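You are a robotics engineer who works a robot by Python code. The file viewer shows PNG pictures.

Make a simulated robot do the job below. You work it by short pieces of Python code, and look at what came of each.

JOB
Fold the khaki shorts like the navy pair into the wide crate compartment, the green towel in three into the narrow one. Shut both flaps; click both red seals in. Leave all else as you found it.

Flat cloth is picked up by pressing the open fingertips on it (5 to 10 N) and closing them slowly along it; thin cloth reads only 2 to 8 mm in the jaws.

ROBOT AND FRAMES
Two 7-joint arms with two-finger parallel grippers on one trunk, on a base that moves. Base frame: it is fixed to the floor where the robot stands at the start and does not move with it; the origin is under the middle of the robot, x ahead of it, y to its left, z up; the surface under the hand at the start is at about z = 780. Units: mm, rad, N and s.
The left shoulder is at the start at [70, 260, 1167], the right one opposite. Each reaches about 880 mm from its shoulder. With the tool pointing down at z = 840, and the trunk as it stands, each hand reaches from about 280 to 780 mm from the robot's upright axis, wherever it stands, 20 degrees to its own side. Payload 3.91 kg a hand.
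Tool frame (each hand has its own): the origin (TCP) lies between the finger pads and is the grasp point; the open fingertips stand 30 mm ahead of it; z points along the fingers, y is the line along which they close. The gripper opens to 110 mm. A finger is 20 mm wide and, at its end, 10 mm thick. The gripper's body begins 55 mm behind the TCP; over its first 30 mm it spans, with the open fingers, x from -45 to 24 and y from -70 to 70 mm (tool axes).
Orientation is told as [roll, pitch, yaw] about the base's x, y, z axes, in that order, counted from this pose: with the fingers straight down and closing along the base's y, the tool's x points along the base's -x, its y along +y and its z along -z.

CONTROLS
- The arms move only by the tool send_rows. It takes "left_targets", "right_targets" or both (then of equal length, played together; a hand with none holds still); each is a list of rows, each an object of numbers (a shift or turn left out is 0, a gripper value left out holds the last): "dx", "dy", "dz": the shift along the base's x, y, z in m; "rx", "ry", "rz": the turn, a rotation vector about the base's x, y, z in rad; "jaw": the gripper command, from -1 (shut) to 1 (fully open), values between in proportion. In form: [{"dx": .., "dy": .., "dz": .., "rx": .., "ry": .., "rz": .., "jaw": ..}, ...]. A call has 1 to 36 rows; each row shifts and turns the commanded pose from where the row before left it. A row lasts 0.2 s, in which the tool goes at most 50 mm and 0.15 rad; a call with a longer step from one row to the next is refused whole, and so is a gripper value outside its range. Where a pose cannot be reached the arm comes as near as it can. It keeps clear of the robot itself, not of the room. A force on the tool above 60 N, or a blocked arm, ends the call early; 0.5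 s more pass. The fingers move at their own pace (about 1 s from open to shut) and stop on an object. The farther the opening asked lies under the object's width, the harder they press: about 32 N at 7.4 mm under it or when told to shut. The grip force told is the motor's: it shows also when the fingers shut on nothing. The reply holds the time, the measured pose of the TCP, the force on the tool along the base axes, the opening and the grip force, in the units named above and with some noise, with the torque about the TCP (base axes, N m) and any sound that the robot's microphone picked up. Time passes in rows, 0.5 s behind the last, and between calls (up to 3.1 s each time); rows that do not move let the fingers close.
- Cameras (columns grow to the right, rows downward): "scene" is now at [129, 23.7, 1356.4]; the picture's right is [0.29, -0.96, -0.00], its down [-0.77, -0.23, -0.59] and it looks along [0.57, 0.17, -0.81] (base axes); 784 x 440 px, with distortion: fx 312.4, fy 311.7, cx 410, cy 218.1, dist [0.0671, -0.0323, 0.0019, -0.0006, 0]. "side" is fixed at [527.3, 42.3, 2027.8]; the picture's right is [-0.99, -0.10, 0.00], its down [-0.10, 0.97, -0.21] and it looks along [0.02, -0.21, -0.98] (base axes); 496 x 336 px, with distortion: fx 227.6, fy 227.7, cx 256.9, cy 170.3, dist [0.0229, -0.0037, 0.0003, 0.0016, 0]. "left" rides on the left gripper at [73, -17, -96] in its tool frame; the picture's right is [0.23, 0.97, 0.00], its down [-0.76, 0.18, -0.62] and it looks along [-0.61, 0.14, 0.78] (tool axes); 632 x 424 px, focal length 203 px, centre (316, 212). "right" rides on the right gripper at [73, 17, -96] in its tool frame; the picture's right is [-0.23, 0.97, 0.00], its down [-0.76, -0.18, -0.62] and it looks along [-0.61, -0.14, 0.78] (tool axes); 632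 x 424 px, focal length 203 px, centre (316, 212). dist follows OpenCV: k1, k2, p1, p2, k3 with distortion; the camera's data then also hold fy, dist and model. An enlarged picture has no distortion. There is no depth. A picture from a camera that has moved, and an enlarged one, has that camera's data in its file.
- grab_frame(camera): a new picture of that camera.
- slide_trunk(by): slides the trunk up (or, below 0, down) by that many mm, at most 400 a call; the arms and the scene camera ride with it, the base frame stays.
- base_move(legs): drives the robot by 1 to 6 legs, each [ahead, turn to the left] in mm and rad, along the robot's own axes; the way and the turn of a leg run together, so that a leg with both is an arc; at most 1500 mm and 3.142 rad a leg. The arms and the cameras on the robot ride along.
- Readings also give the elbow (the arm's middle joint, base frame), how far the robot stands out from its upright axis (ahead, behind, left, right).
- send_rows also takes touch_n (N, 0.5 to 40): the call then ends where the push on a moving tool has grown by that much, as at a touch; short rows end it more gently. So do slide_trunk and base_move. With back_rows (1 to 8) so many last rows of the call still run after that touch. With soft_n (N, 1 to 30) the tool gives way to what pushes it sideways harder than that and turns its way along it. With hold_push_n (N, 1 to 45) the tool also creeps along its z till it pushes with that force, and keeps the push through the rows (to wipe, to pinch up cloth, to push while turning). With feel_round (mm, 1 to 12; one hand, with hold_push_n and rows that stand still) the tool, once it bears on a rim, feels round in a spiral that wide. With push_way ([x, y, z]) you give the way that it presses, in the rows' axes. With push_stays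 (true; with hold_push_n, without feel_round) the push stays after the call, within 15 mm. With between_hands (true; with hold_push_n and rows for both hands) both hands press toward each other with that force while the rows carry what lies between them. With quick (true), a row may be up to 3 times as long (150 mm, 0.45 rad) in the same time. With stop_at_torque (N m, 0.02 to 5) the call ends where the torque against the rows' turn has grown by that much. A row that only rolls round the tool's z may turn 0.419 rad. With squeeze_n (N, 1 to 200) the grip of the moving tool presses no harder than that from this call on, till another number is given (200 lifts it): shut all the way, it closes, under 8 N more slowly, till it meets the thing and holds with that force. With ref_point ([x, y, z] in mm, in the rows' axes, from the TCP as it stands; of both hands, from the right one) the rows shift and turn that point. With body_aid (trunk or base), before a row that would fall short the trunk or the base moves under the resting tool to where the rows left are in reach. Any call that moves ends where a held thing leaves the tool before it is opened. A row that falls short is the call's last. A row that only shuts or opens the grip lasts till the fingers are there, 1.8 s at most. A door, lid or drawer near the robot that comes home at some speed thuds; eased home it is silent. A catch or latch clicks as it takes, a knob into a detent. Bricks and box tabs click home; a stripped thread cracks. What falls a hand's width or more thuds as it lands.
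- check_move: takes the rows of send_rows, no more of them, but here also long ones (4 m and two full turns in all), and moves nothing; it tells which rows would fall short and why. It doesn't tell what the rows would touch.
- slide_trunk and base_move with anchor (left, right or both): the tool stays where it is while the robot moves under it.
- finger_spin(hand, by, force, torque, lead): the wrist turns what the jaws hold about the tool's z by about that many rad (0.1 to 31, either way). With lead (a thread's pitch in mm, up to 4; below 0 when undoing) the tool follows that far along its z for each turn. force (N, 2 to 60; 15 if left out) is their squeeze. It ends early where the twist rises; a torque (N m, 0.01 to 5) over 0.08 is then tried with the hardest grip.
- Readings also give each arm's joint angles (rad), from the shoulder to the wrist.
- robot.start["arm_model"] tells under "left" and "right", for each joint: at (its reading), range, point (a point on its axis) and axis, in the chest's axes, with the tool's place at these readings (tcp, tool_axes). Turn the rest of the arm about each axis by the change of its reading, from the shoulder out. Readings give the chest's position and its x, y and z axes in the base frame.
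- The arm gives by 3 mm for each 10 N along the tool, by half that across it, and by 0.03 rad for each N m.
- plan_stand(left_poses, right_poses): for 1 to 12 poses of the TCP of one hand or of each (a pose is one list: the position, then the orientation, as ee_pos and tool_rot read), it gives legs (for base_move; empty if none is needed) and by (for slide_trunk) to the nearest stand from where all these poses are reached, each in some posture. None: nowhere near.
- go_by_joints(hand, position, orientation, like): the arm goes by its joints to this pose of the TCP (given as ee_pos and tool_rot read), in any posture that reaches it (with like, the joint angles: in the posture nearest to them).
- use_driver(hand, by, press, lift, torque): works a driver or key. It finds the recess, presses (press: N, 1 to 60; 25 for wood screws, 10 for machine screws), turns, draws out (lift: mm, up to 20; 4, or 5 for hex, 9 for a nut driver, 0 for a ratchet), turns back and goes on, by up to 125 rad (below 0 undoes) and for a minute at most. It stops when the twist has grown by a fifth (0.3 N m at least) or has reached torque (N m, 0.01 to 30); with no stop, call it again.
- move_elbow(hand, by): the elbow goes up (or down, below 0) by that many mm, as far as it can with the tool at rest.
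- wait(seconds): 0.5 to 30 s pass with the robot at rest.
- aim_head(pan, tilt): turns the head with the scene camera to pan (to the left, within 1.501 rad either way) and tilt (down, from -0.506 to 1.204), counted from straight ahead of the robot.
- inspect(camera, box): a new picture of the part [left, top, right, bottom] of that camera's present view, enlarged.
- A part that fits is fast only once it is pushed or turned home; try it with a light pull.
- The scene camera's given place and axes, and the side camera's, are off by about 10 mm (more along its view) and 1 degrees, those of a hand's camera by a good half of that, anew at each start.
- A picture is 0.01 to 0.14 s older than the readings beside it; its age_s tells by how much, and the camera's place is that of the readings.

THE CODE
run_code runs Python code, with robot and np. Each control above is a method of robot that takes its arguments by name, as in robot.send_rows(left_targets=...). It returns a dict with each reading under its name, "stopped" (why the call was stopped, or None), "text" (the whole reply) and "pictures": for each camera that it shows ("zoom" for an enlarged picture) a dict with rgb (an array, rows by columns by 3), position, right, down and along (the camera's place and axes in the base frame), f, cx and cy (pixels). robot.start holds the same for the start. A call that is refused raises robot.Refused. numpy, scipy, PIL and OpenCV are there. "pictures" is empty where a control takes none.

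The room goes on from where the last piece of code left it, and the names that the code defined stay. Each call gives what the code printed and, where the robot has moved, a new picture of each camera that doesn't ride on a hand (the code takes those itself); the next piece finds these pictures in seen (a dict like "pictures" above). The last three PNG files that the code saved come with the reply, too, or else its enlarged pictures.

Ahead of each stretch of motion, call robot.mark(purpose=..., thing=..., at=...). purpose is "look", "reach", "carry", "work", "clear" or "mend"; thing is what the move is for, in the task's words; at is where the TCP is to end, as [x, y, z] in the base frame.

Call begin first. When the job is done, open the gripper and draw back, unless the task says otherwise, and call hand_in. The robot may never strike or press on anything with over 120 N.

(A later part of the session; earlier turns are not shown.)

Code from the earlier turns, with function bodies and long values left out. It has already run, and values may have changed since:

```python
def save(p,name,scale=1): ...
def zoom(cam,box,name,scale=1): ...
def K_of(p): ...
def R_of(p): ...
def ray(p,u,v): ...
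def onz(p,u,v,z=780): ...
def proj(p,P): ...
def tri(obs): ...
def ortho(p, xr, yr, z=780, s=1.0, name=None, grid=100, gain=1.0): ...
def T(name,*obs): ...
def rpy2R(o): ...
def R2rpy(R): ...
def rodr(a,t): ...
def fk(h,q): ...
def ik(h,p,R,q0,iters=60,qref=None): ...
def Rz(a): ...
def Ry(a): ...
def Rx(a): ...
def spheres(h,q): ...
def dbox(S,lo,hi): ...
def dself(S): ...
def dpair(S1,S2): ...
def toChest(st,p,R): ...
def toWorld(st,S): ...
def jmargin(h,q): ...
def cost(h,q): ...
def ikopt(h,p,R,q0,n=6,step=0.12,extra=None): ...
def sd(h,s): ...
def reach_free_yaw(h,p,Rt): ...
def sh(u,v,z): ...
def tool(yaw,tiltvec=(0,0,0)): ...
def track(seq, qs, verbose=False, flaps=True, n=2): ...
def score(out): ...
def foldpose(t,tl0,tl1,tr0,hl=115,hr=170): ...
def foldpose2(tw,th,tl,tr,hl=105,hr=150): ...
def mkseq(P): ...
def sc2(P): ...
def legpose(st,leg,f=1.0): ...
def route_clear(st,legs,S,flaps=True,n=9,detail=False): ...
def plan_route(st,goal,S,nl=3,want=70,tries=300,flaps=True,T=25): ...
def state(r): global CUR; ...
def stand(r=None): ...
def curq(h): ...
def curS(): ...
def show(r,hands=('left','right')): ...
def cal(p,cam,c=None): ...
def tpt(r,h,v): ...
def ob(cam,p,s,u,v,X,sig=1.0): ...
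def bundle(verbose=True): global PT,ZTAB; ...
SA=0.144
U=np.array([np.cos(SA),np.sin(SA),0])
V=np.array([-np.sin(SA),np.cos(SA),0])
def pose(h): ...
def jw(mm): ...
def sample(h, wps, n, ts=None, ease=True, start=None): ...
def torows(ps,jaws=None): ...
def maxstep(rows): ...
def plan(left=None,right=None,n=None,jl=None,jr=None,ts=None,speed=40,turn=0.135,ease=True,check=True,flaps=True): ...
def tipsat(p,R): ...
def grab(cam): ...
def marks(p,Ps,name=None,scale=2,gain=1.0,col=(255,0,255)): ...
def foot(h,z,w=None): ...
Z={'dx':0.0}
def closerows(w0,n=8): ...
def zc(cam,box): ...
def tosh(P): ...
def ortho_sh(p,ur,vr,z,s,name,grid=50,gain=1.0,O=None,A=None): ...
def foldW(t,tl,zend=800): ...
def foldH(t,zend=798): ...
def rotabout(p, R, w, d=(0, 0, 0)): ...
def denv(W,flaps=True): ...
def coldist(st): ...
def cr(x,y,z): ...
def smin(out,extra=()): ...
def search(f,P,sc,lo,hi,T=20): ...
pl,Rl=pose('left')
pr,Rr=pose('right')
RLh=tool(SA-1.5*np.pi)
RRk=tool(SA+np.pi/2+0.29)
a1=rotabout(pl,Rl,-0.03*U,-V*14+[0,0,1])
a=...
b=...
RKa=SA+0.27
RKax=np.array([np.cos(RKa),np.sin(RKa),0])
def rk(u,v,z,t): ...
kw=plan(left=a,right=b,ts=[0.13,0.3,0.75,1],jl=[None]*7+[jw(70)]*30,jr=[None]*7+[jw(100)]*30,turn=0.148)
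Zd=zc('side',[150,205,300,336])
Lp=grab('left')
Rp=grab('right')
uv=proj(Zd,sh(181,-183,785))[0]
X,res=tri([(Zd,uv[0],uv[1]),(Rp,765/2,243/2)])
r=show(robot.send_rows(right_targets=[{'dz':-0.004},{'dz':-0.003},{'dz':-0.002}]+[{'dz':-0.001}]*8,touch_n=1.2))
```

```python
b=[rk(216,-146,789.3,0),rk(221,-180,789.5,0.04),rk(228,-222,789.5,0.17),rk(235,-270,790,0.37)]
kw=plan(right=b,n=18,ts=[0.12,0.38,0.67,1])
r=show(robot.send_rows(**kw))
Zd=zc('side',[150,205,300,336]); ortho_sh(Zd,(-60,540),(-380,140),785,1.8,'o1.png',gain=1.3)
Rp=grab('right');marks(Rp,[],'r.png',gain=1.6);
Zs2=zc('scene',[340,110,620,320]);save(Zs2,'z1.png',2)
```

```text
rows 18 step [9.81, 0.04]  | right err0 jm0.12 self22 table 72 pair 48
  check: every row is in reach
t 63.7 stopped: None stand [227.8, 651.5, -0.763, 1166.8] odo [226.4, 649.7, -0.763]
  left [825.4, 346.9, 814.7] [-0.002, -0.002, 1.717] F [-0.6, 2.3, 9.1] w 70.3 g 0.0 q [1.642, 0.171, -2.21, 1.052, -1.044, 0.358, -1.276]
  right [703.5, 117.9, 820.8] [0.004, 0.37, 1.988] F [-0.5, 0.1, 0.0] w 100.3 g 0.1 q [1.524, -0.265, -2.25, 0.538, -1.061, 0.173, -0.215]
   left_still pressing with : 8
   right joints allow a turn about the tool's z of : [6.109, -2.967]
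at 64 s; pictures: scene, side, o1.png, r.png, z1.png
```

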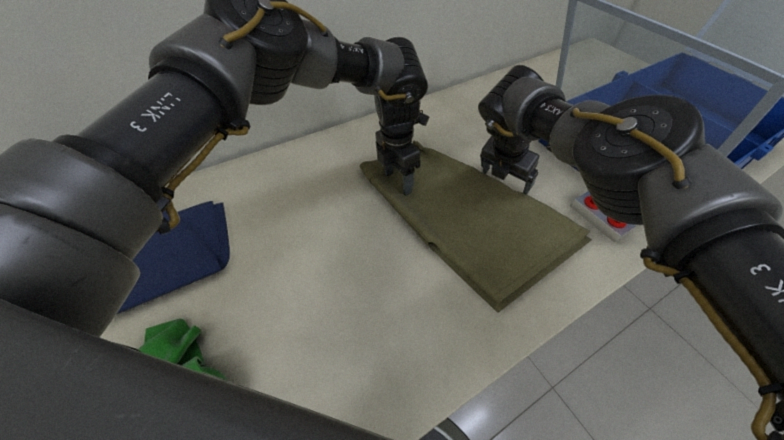

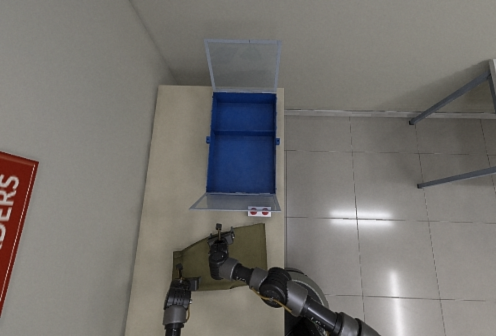

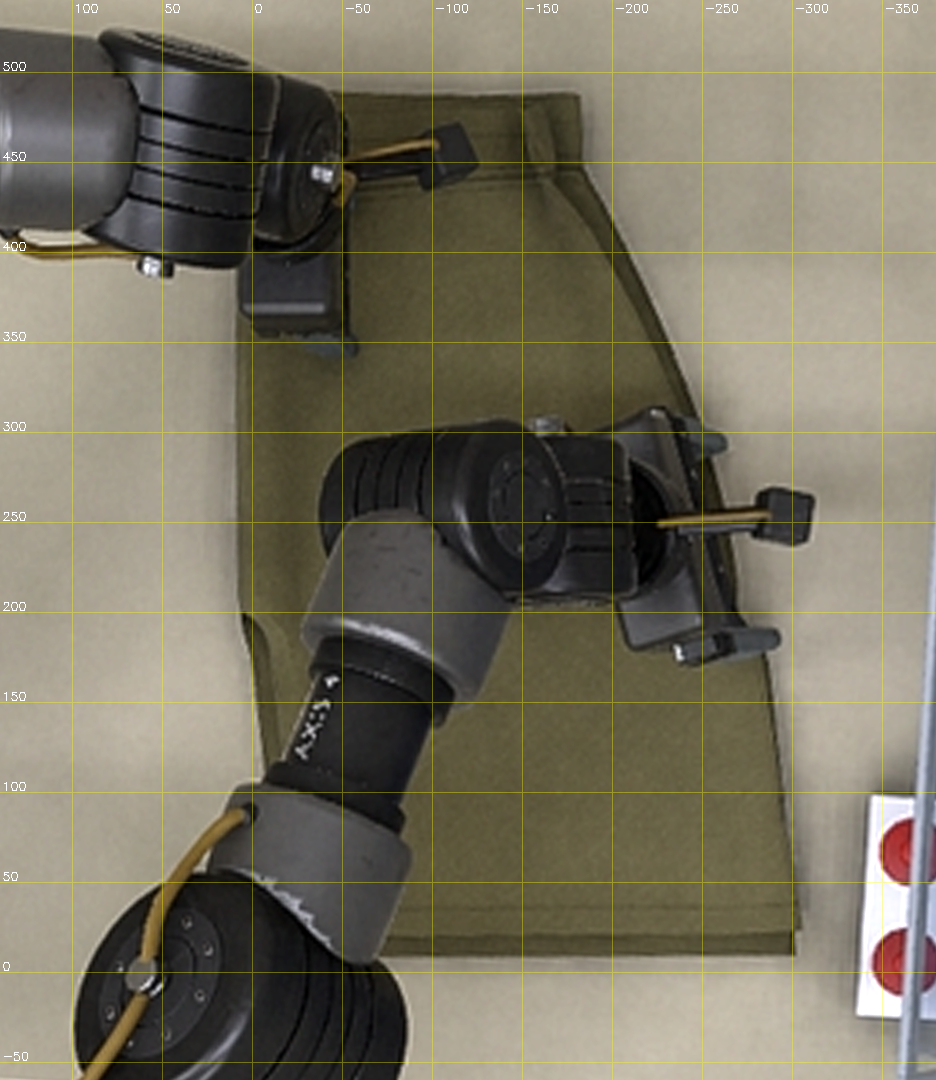

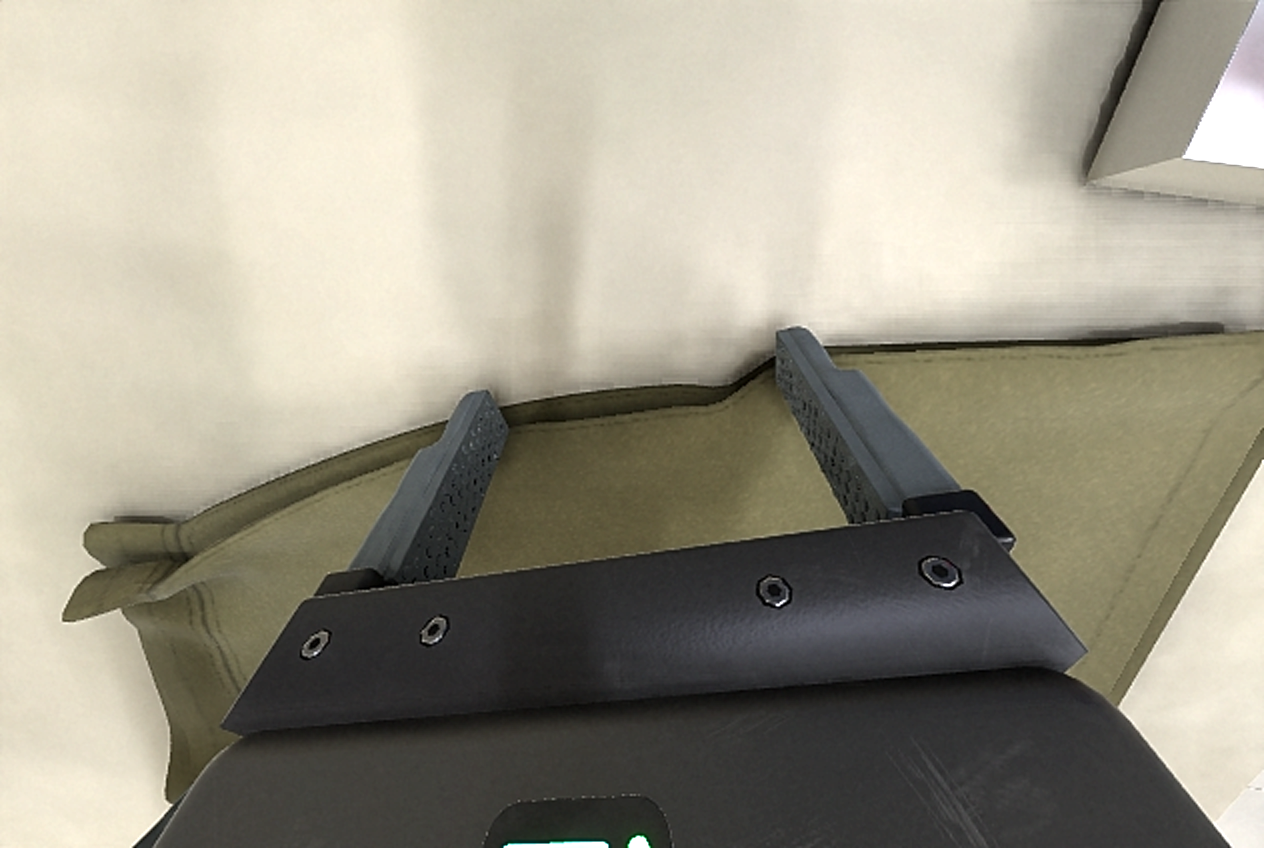

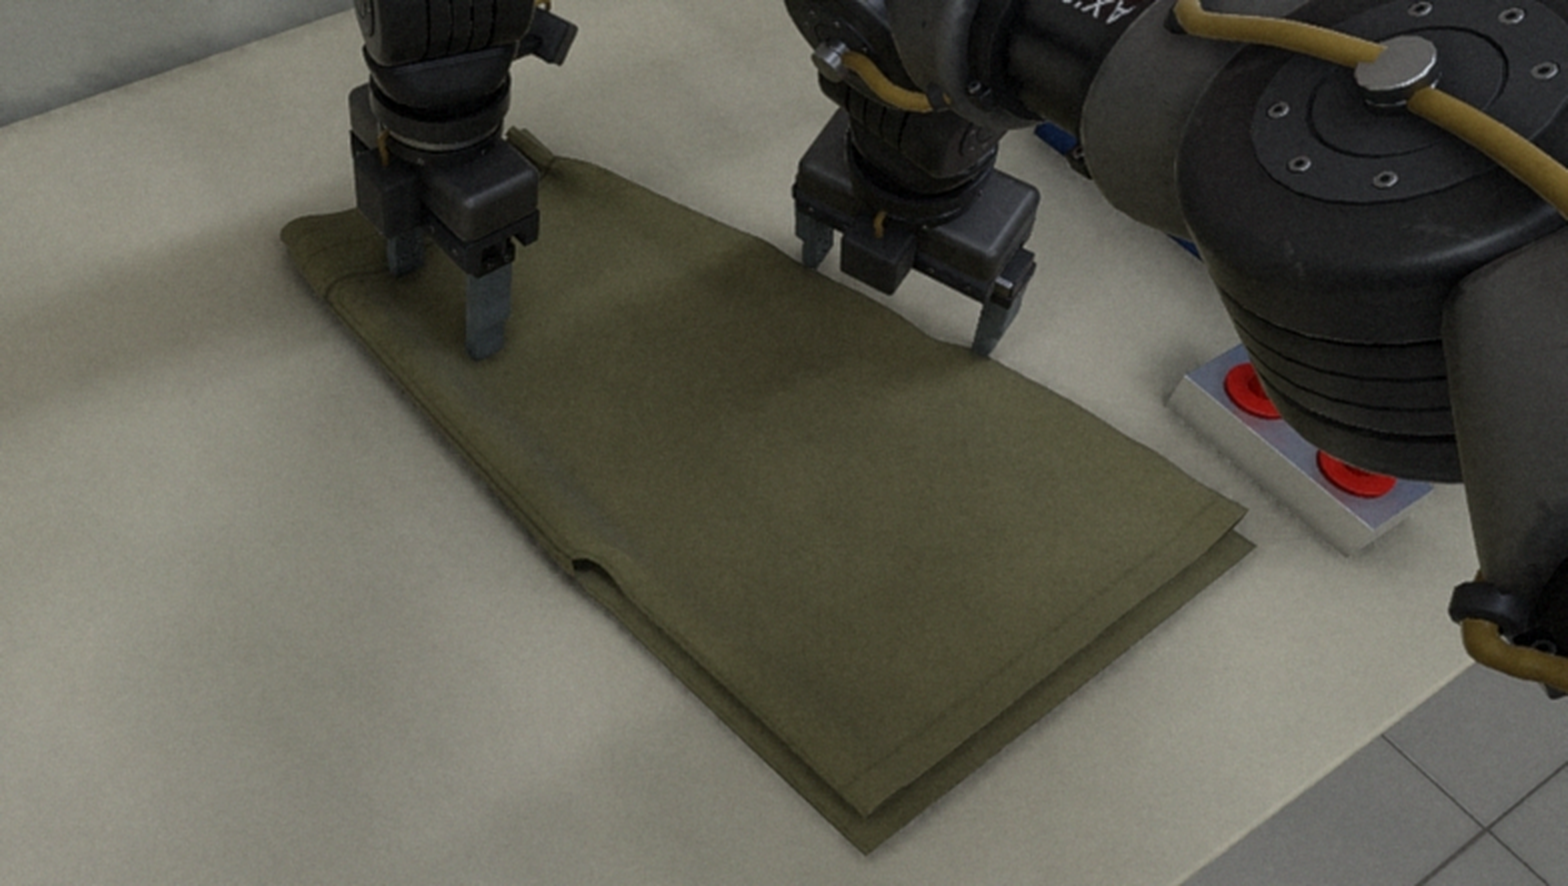

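```python
pl,Rl=pose('left');pr,Rr=pose('right')
RLp=tool(SA+np.pi/2); RRp=tool(SA+np.pi/2,-U*0.08)
a=[(pl+[0,0,22],Rl),tipsat(sh(310,-43,820),RLp),tipsat(sh(234,-40,796),RLp)]
b=[(pr+[0,0,14],Rr),tipsat(sh(234,-243,812),tool(SA+np.pi/2+0.1,-U*0.2)),tipsat(sh(234,-227,795),RRp)]
kw=plan(left=a,right=b,ts=[0.2,0.55,1],jl=jw(72),jr=[None]*2+[jw(72)]*30,speed=26)
robot.mark(purpose='reach',thing='khaki shorts, pinch at the cross-fold line',at=(b[-1][0]-[0,0,10]).tolist())
r=show(robot.send_rows(**kw))
Lp=grab('left');Rp=grab('right')
marks(Lp,foot('left',786),'l.png',gain=1.6);marks(Rp,foot('right',786),'r.png',gain=1.6);
```

```text
rows 15 step [24.88, 0.06]  | left err0 jm0.35 self56 table 79 | right err13 jm0.04 self16 table 74 pair 16
  check: every row is in reach
t 69.3 stopped: None stand [228.8, 651.0, -0.763, 1167.1] odo [226.4, 649.7, -0.763]
  left [673.1, 336.2, 822.4] [0.0, -0.003, 1.717] F [0.3, 0.3, 0.2] w 70.3 g 0.1 q [1.655, 0.113, -2.032, 1.487, -1.127, 0.122, -0.852]
  right [700.4, 153.7, 824.2] [-0.005, 0.08, 1.716] F [-0.4, -0.2, 0.1] w 72.2 g 0.1 q [1.204, -0.241, -0.267, 0.325, -0.876, -1.438, -1.283]
   left joints allow a turn about the tool's z of : [2.443, -4.014]
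   right joints allow a turn about the tool's z of : [4.014, -1.745]
at 69 s; pictures: scene, side, l.png, r.png
```

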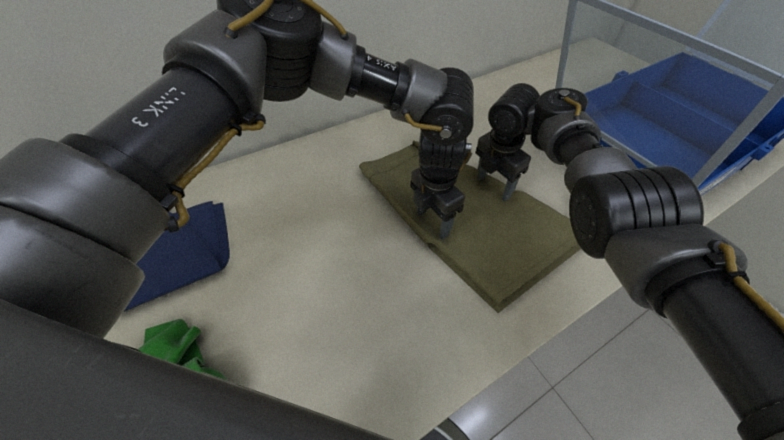

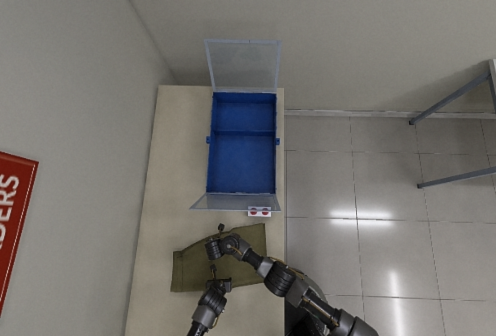

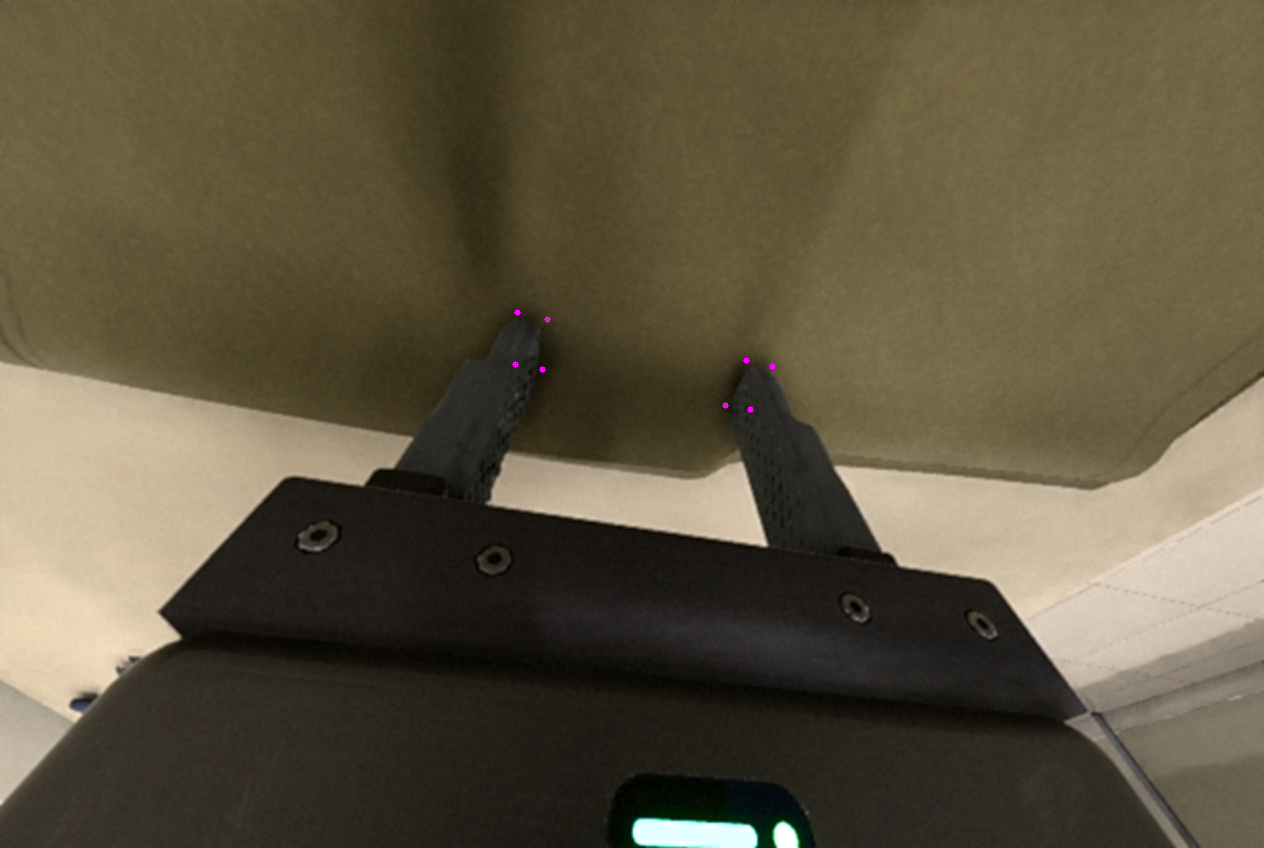

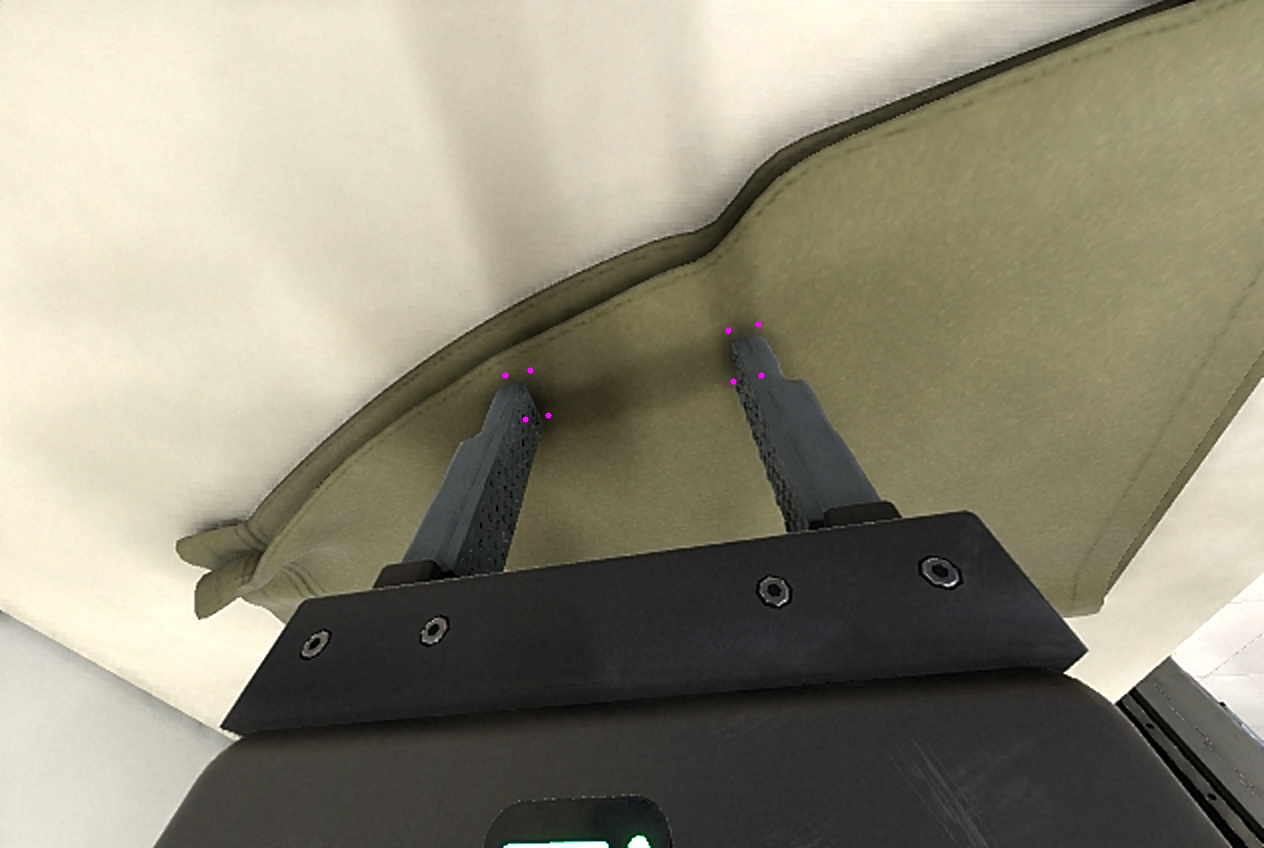

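```python
print(robot.check_move(right_targets=[{'dz':-0.013}])['text'])
r=show(robot.send_rows(left_targets=[{'dz':-0.003}]+[Z]*5,right_targets=[{'dz':-0.004}]+[Z]*5,hold_push_n=9))
if min(r['left_force'][2],r['right_force'][2])>5:
    rows=[{'jaw':jw(w)} for w in (64,56,48,40,32,24,17)]+[{'jaw':-1.0}]
    r=show(robot.send_rows(left_targets=rows,right_targets=rows,hold_push_n=9))
Lp=grab('left');Rp=grab('right')
marks(Lp,[],'l.png',gain=1.6);marks(Rp,[],'r.png',gain=1.6);
```

```text
every row is in reach
t 70.7 stopped: None stand [227.5, 652.5, -0.763, 1167.2] odo [226.4, 649.7, -0.763]
  left [673.0, 336.6, 814.6] [0.0, 0.002, 1.717] F [1.4, 0.8, 8.4] w 70.3 g 0.1 q [1.637, 0.11, -2.039, 1.473, -1.117, 0.11, -0.86]
  right [700.6, 153.5, 814.8] [-0.005, 0.082, 1.717] F [-0.7, 1.3, 8.8] w 72.2 g 0.0 q [1.197, -0.243, -0.29, 0.304, -0.808, -1.408, -1.34]
   left_mean force : [0.94, 0.87, 6.39]
   right_mean force : [-0.62, 0.99, 6.16]
   left joints allow a turn about the tool's z of : [2.269, -4.014]
   right joints allow a turn about the tool's z of : [3.665, -1.571]
t 75.1 stopped: None stand [227.6, 652.0, -0.763, 1167.1] odo [226.4, 649.7, -0.763]
  left [672.9, 336.3, 814.8] [0.0, 0.004, 1.714] F [0.2, -0.5, 8.9] w 10.7 g 29.2 q [1.637, 0.113, -2.037, 1.477, -1.117, 0.106, -0.862]
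  right [701.3, 153.0, 814.9] [-0.012, 0.08, 1.717] F [0.1, 0.7, 8.6] w 10.4 g 30.0 q [1.199, -0.241, -0.29, 0.304, -0.819, -1.401, -1.333]
   left_mean force : [0.09, -0.03, 9.03]
   right_mean force : [-0.45, 0.37, 8.97]
   left joints allow a turn about the tool's z of : [2.269, -4.014]
   right joints allow a turn about the tool's z of : [3.665, -1.571]
at 75 s; pictures: scene, side, l.png, r.png
```

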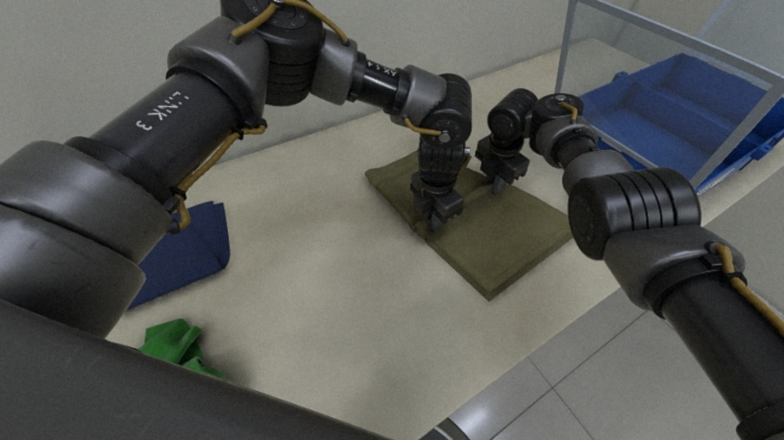

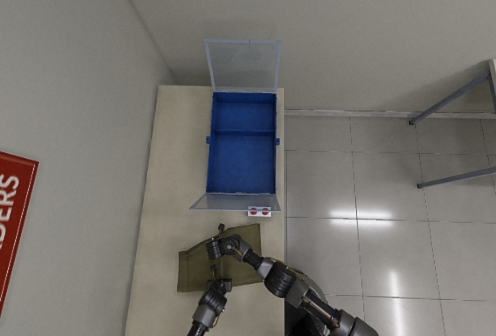

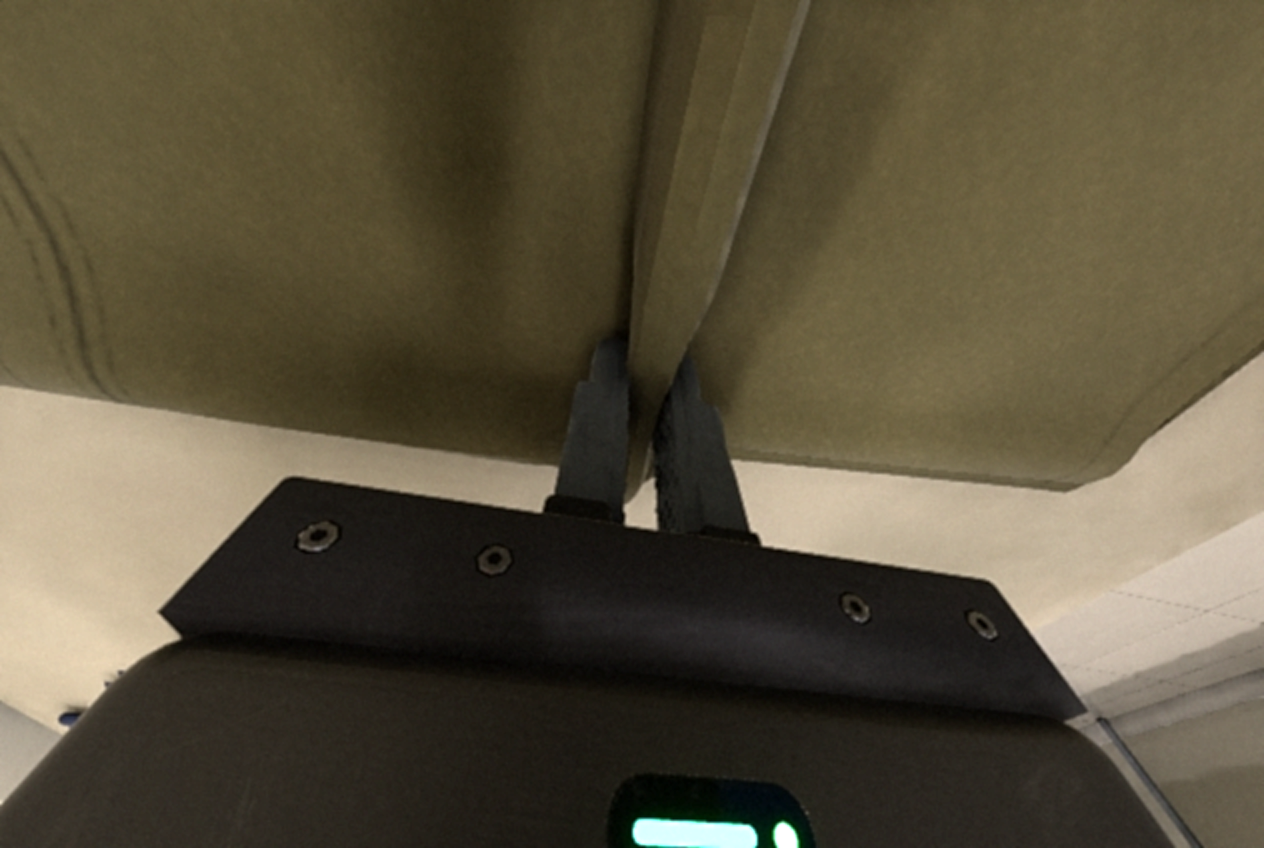

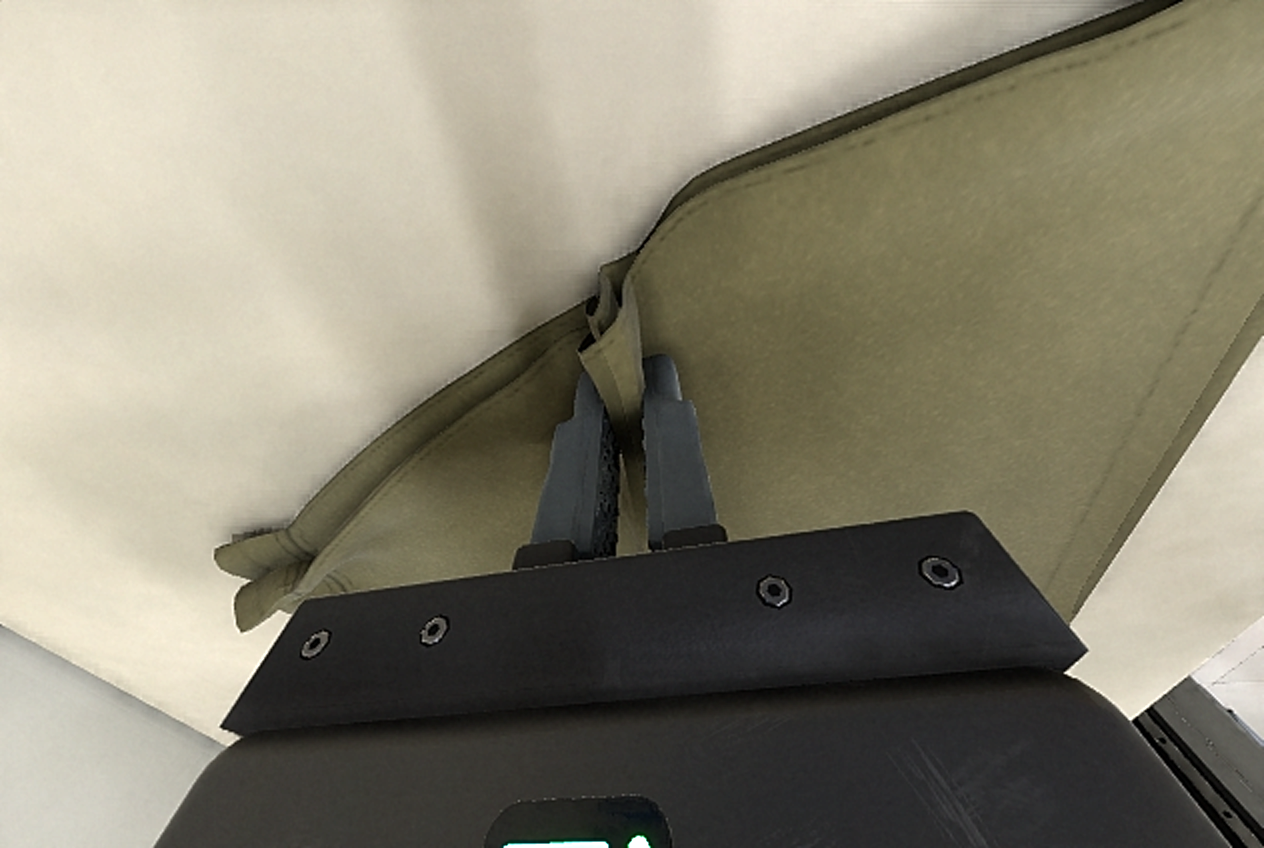

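```python
robot.mark(purpose='work',thing='khaki shorts, lift at the middle to fold them across',at=(pose('left')[0]+[0,0,235]).tolist())
r=show(robot.slide_trunk(by=235))
Lp=grab('left');Rp=grab('right')
marks(Lp,[],'l.png',gain=1.6);marks(Rp,[],'r.png',gain=1.6);
Zs2=zc('scene',[340,110,620,320]);save(Zs2,'z1.png',2)
```

```text
t 78.3 stopped: None stand [229.4, 650.5, -0.763, 1402.8] odo [226.4, 649.7, -0.763]
  left [674.0, 335.6, 1043.6] [0.002, 0.0, 1.714] F [0.2, -0.3, -1.6] w 9.6 g 24.7 q [1.628, 0.108, -2.046, 1.468, -1.108, 0.105, -0.866]
  right [700.9, 152.5, 1043.1] [-0.005, 0.077, 1.716] F [-0.3, 0.8, -1.4] w 10.4 g 29.5 q [1.194, -0.241, -0.298, 0.295, -0.805, -1.391, -1.342]
at 80 s; pictures: scene, side, l.png, r.png, z1.png
```

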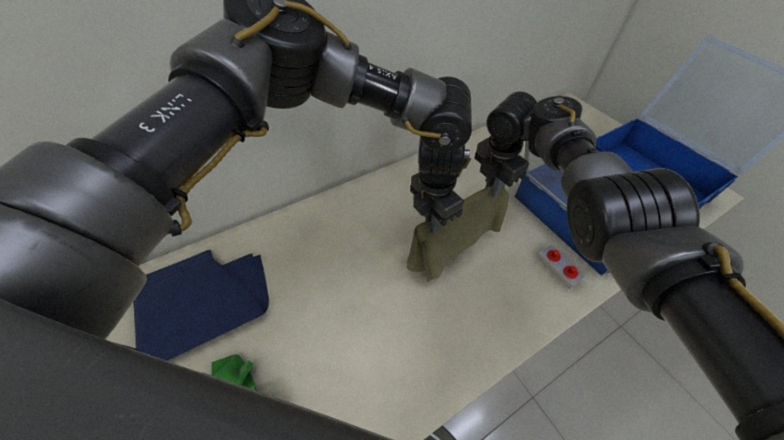

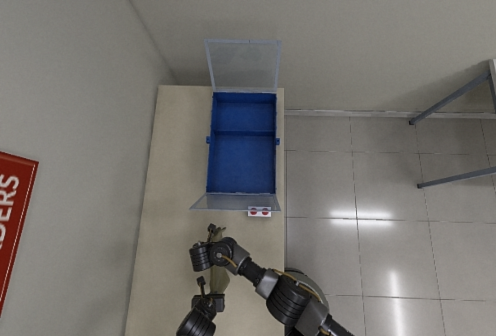

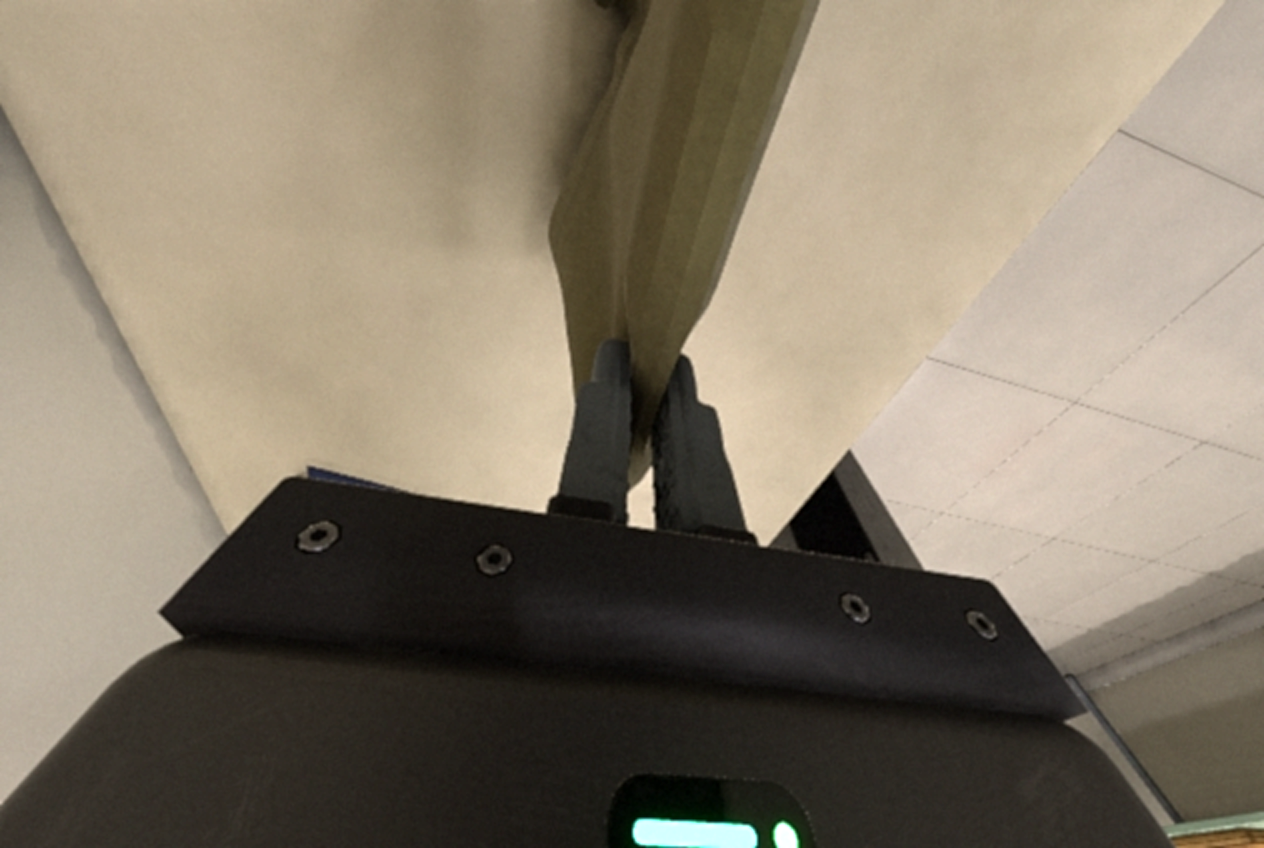

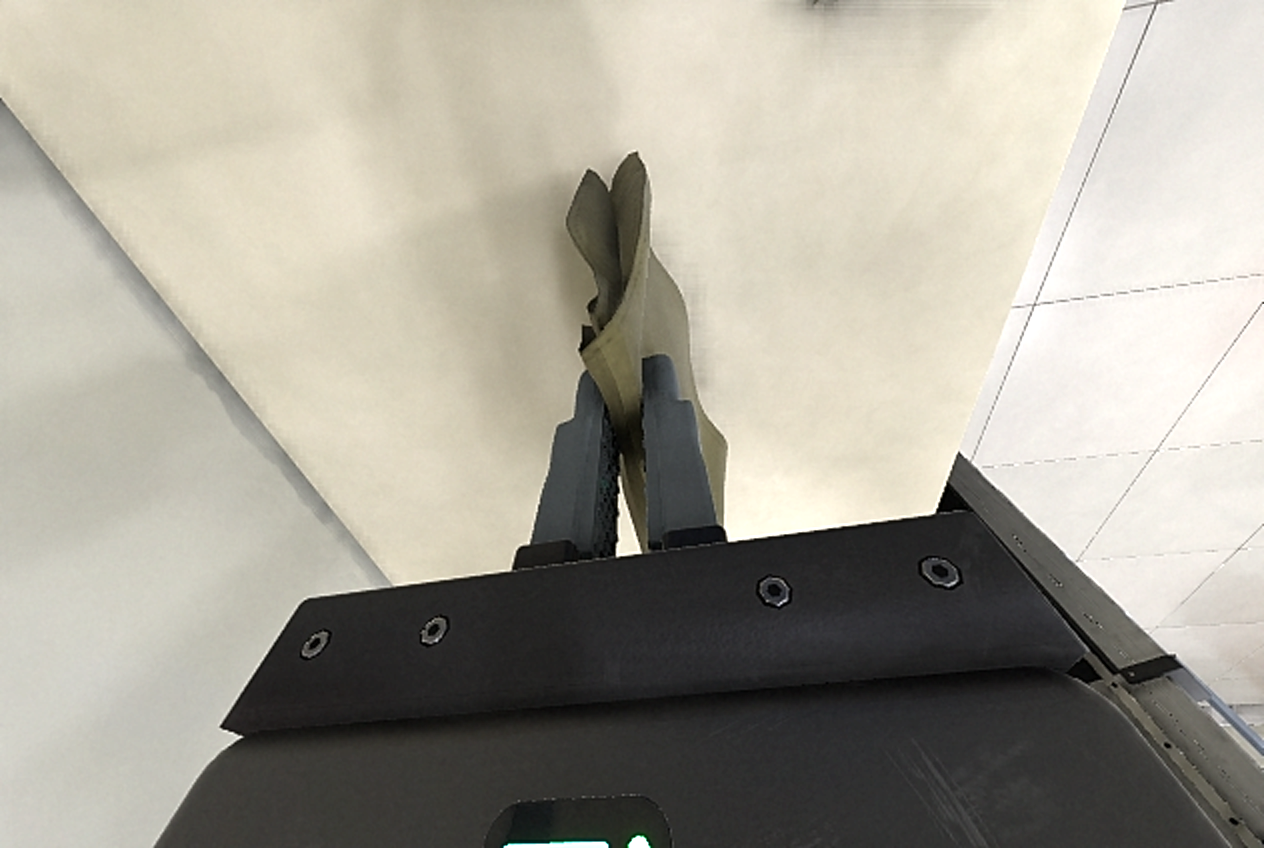

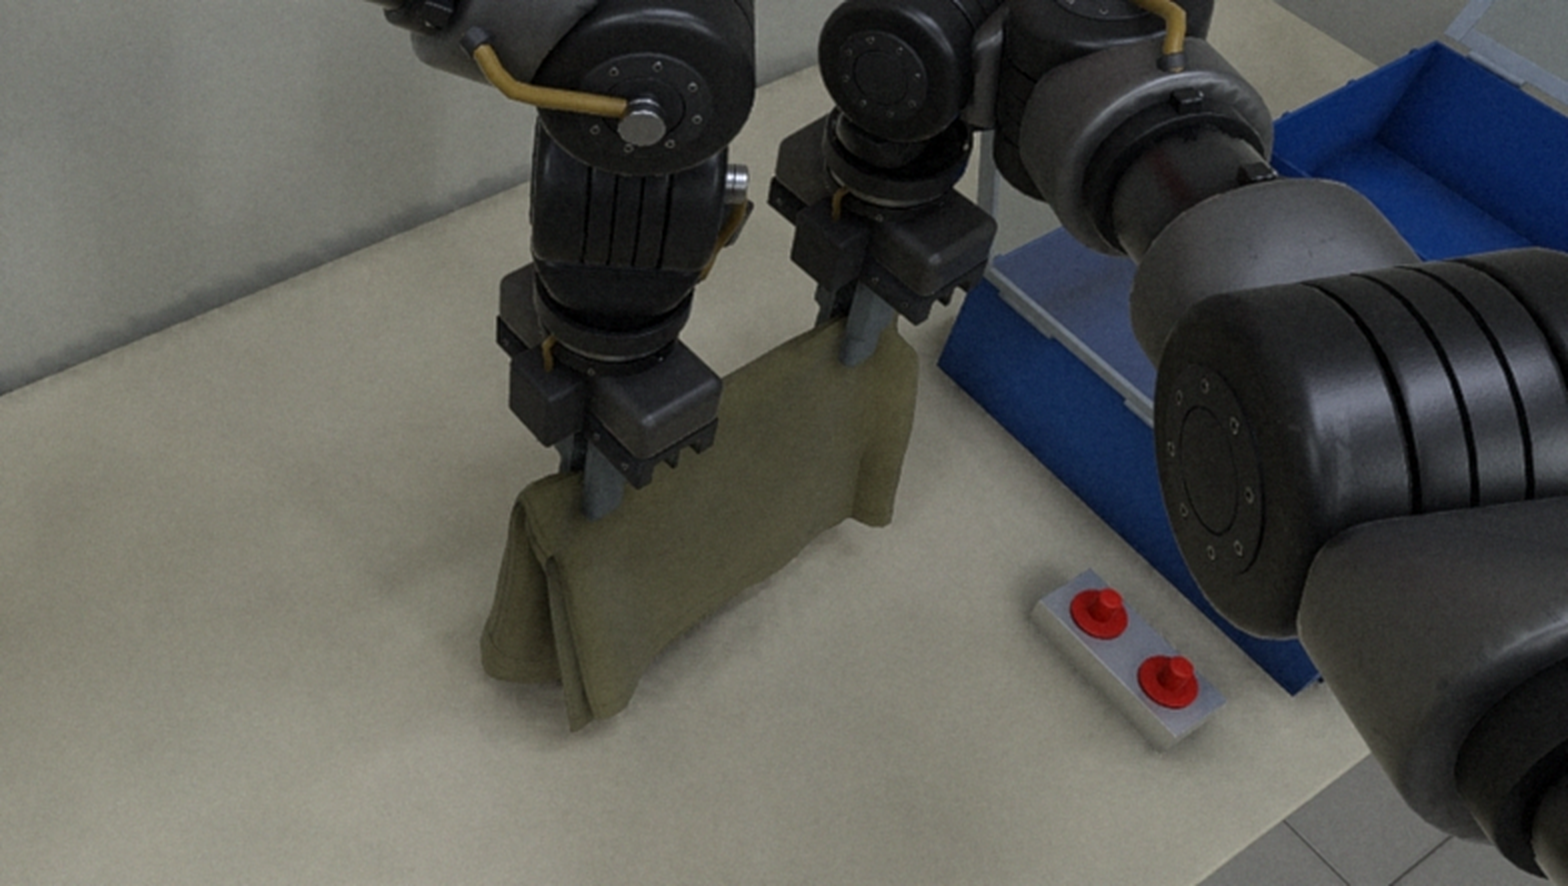

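```python
def pairpath(mids,yaws,extraR=None):
    # rigid carry: new midpoints of the two TCPs, and turns about z
    pl,Rl=pose('left');pr,Rr=pose('right');m=(pl+pr)/2
    a=[];b=[]
    for i,(M,y) in enumerate(zip(mids,yaws)):
        Q=Rz(y) if np.isscalar(y) else y
        a.append((np.array(M)+Q@(pl-m),Q@Rl));b.append((np.array(M)+Q@(pr-m),Q@Rr))
    return a,b
def rel(x,y,z,st=None):
    st=st or stand(); return np.r_[np.array(st[:2])+Rz(st[2])[:2,:2]@np.array([x,y],float),z]
m0=(pose('left')[0]+pose('right')[0])/2; m1=rel(400,-12,1195); dy=stand()[2]-SA
fs=np.linspace(0,1,7)[1:]
a,b=pairpath([m0+(m1-m0)*np.array([f,f,1-(1-f)**1.6]) for f in fs],[dy*f for f in fs])
kw=plan(left=a,right=b,n=20)
o=track([(stand(),{'left':x,'right':y}) for x,y in zip(a,b)],{h:curq(h) for h in ('left','right')},True,n=4)
print(np.linalg.norm(pose('left')[0]-pose('right')[0]))
```

```text
rows 20 step [22.21, 0.06]  | left err0 jm0.34 self55 lflap 222 | right err265 jm0.04 self19 lflap 43 pair 27
  check: right hand would fall short: row 5, 6, 7, 8, 9, 10, 11, 12, 13, 14, 15, 16, 17, 18, 19, 20 (row 5: joint 5, 6 at its end (1 is at the shoulder); short by 8.0 mm and 0.017 rad; another posture of the arm reaches the last pose; with body_aid the robot looks for a place from which the rows are in reach)
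l e0 j5 0.40 self59 lflap240 q[ 1.8  0.1 -2.1  1.7 -1.1  0.1 -0.9] | r e1 j5 0.04 self18 lflap71 q[ 1.1 -0.3  0.2  0.6 -1.4 -2.  -0.8] pair 28
l e0 j3 0.43 self57 lflap265 q[ 1.9  0.1 -2.1  1.8 -1.   0.2 -0.9] | r e64 j5 0.04 self24 lflap84 q[ 1.2 -0.3  0.2  0.4 -1.4 -2.  -0.6] pair 46
l e0 j5 0.46 self57 lflap291 q[ 1.9  0.2 -2.1  1.9 -1.   0.2 -1. ] | r e117 j4 0.04 self30 lflap114 q[ 1.4 -0.3  0.1  0.1 -1.4 -1.9 -0.3] pair 48
l e0 j5 0.46 self56 wall310 q[ 2.   0.2 -2.1  2.  -1.   0.2 -1. ] | r e166 j4 0.04 self28 lflap134 q[ 1.4 -0.3  0.2  0.1 -1.4 -2.  -0.2] pair 61
l e0 j4 0.41 self54 wall316 q[ 2.1  0.2 -2.   2.1 -1.   0.2 -1.1] | r e217 j4 0.04 self26 lflap146 q[ 1.4 -0.3  0.2  0.1 -1.4 -2.   0. ] pair 83
l e0 j4 0.34 self55 wall313 q[ 2.   0.2 -1.9  2.2 -1.1  0.2 -1.2] | r e265 j4 0.04 self23 lflap158 q[ 1.3 -0.4  0.2  0.1 -1.4 -2.   0.2] pair 66
185.0661233181265
at 83 s; pictures: scene, side
```

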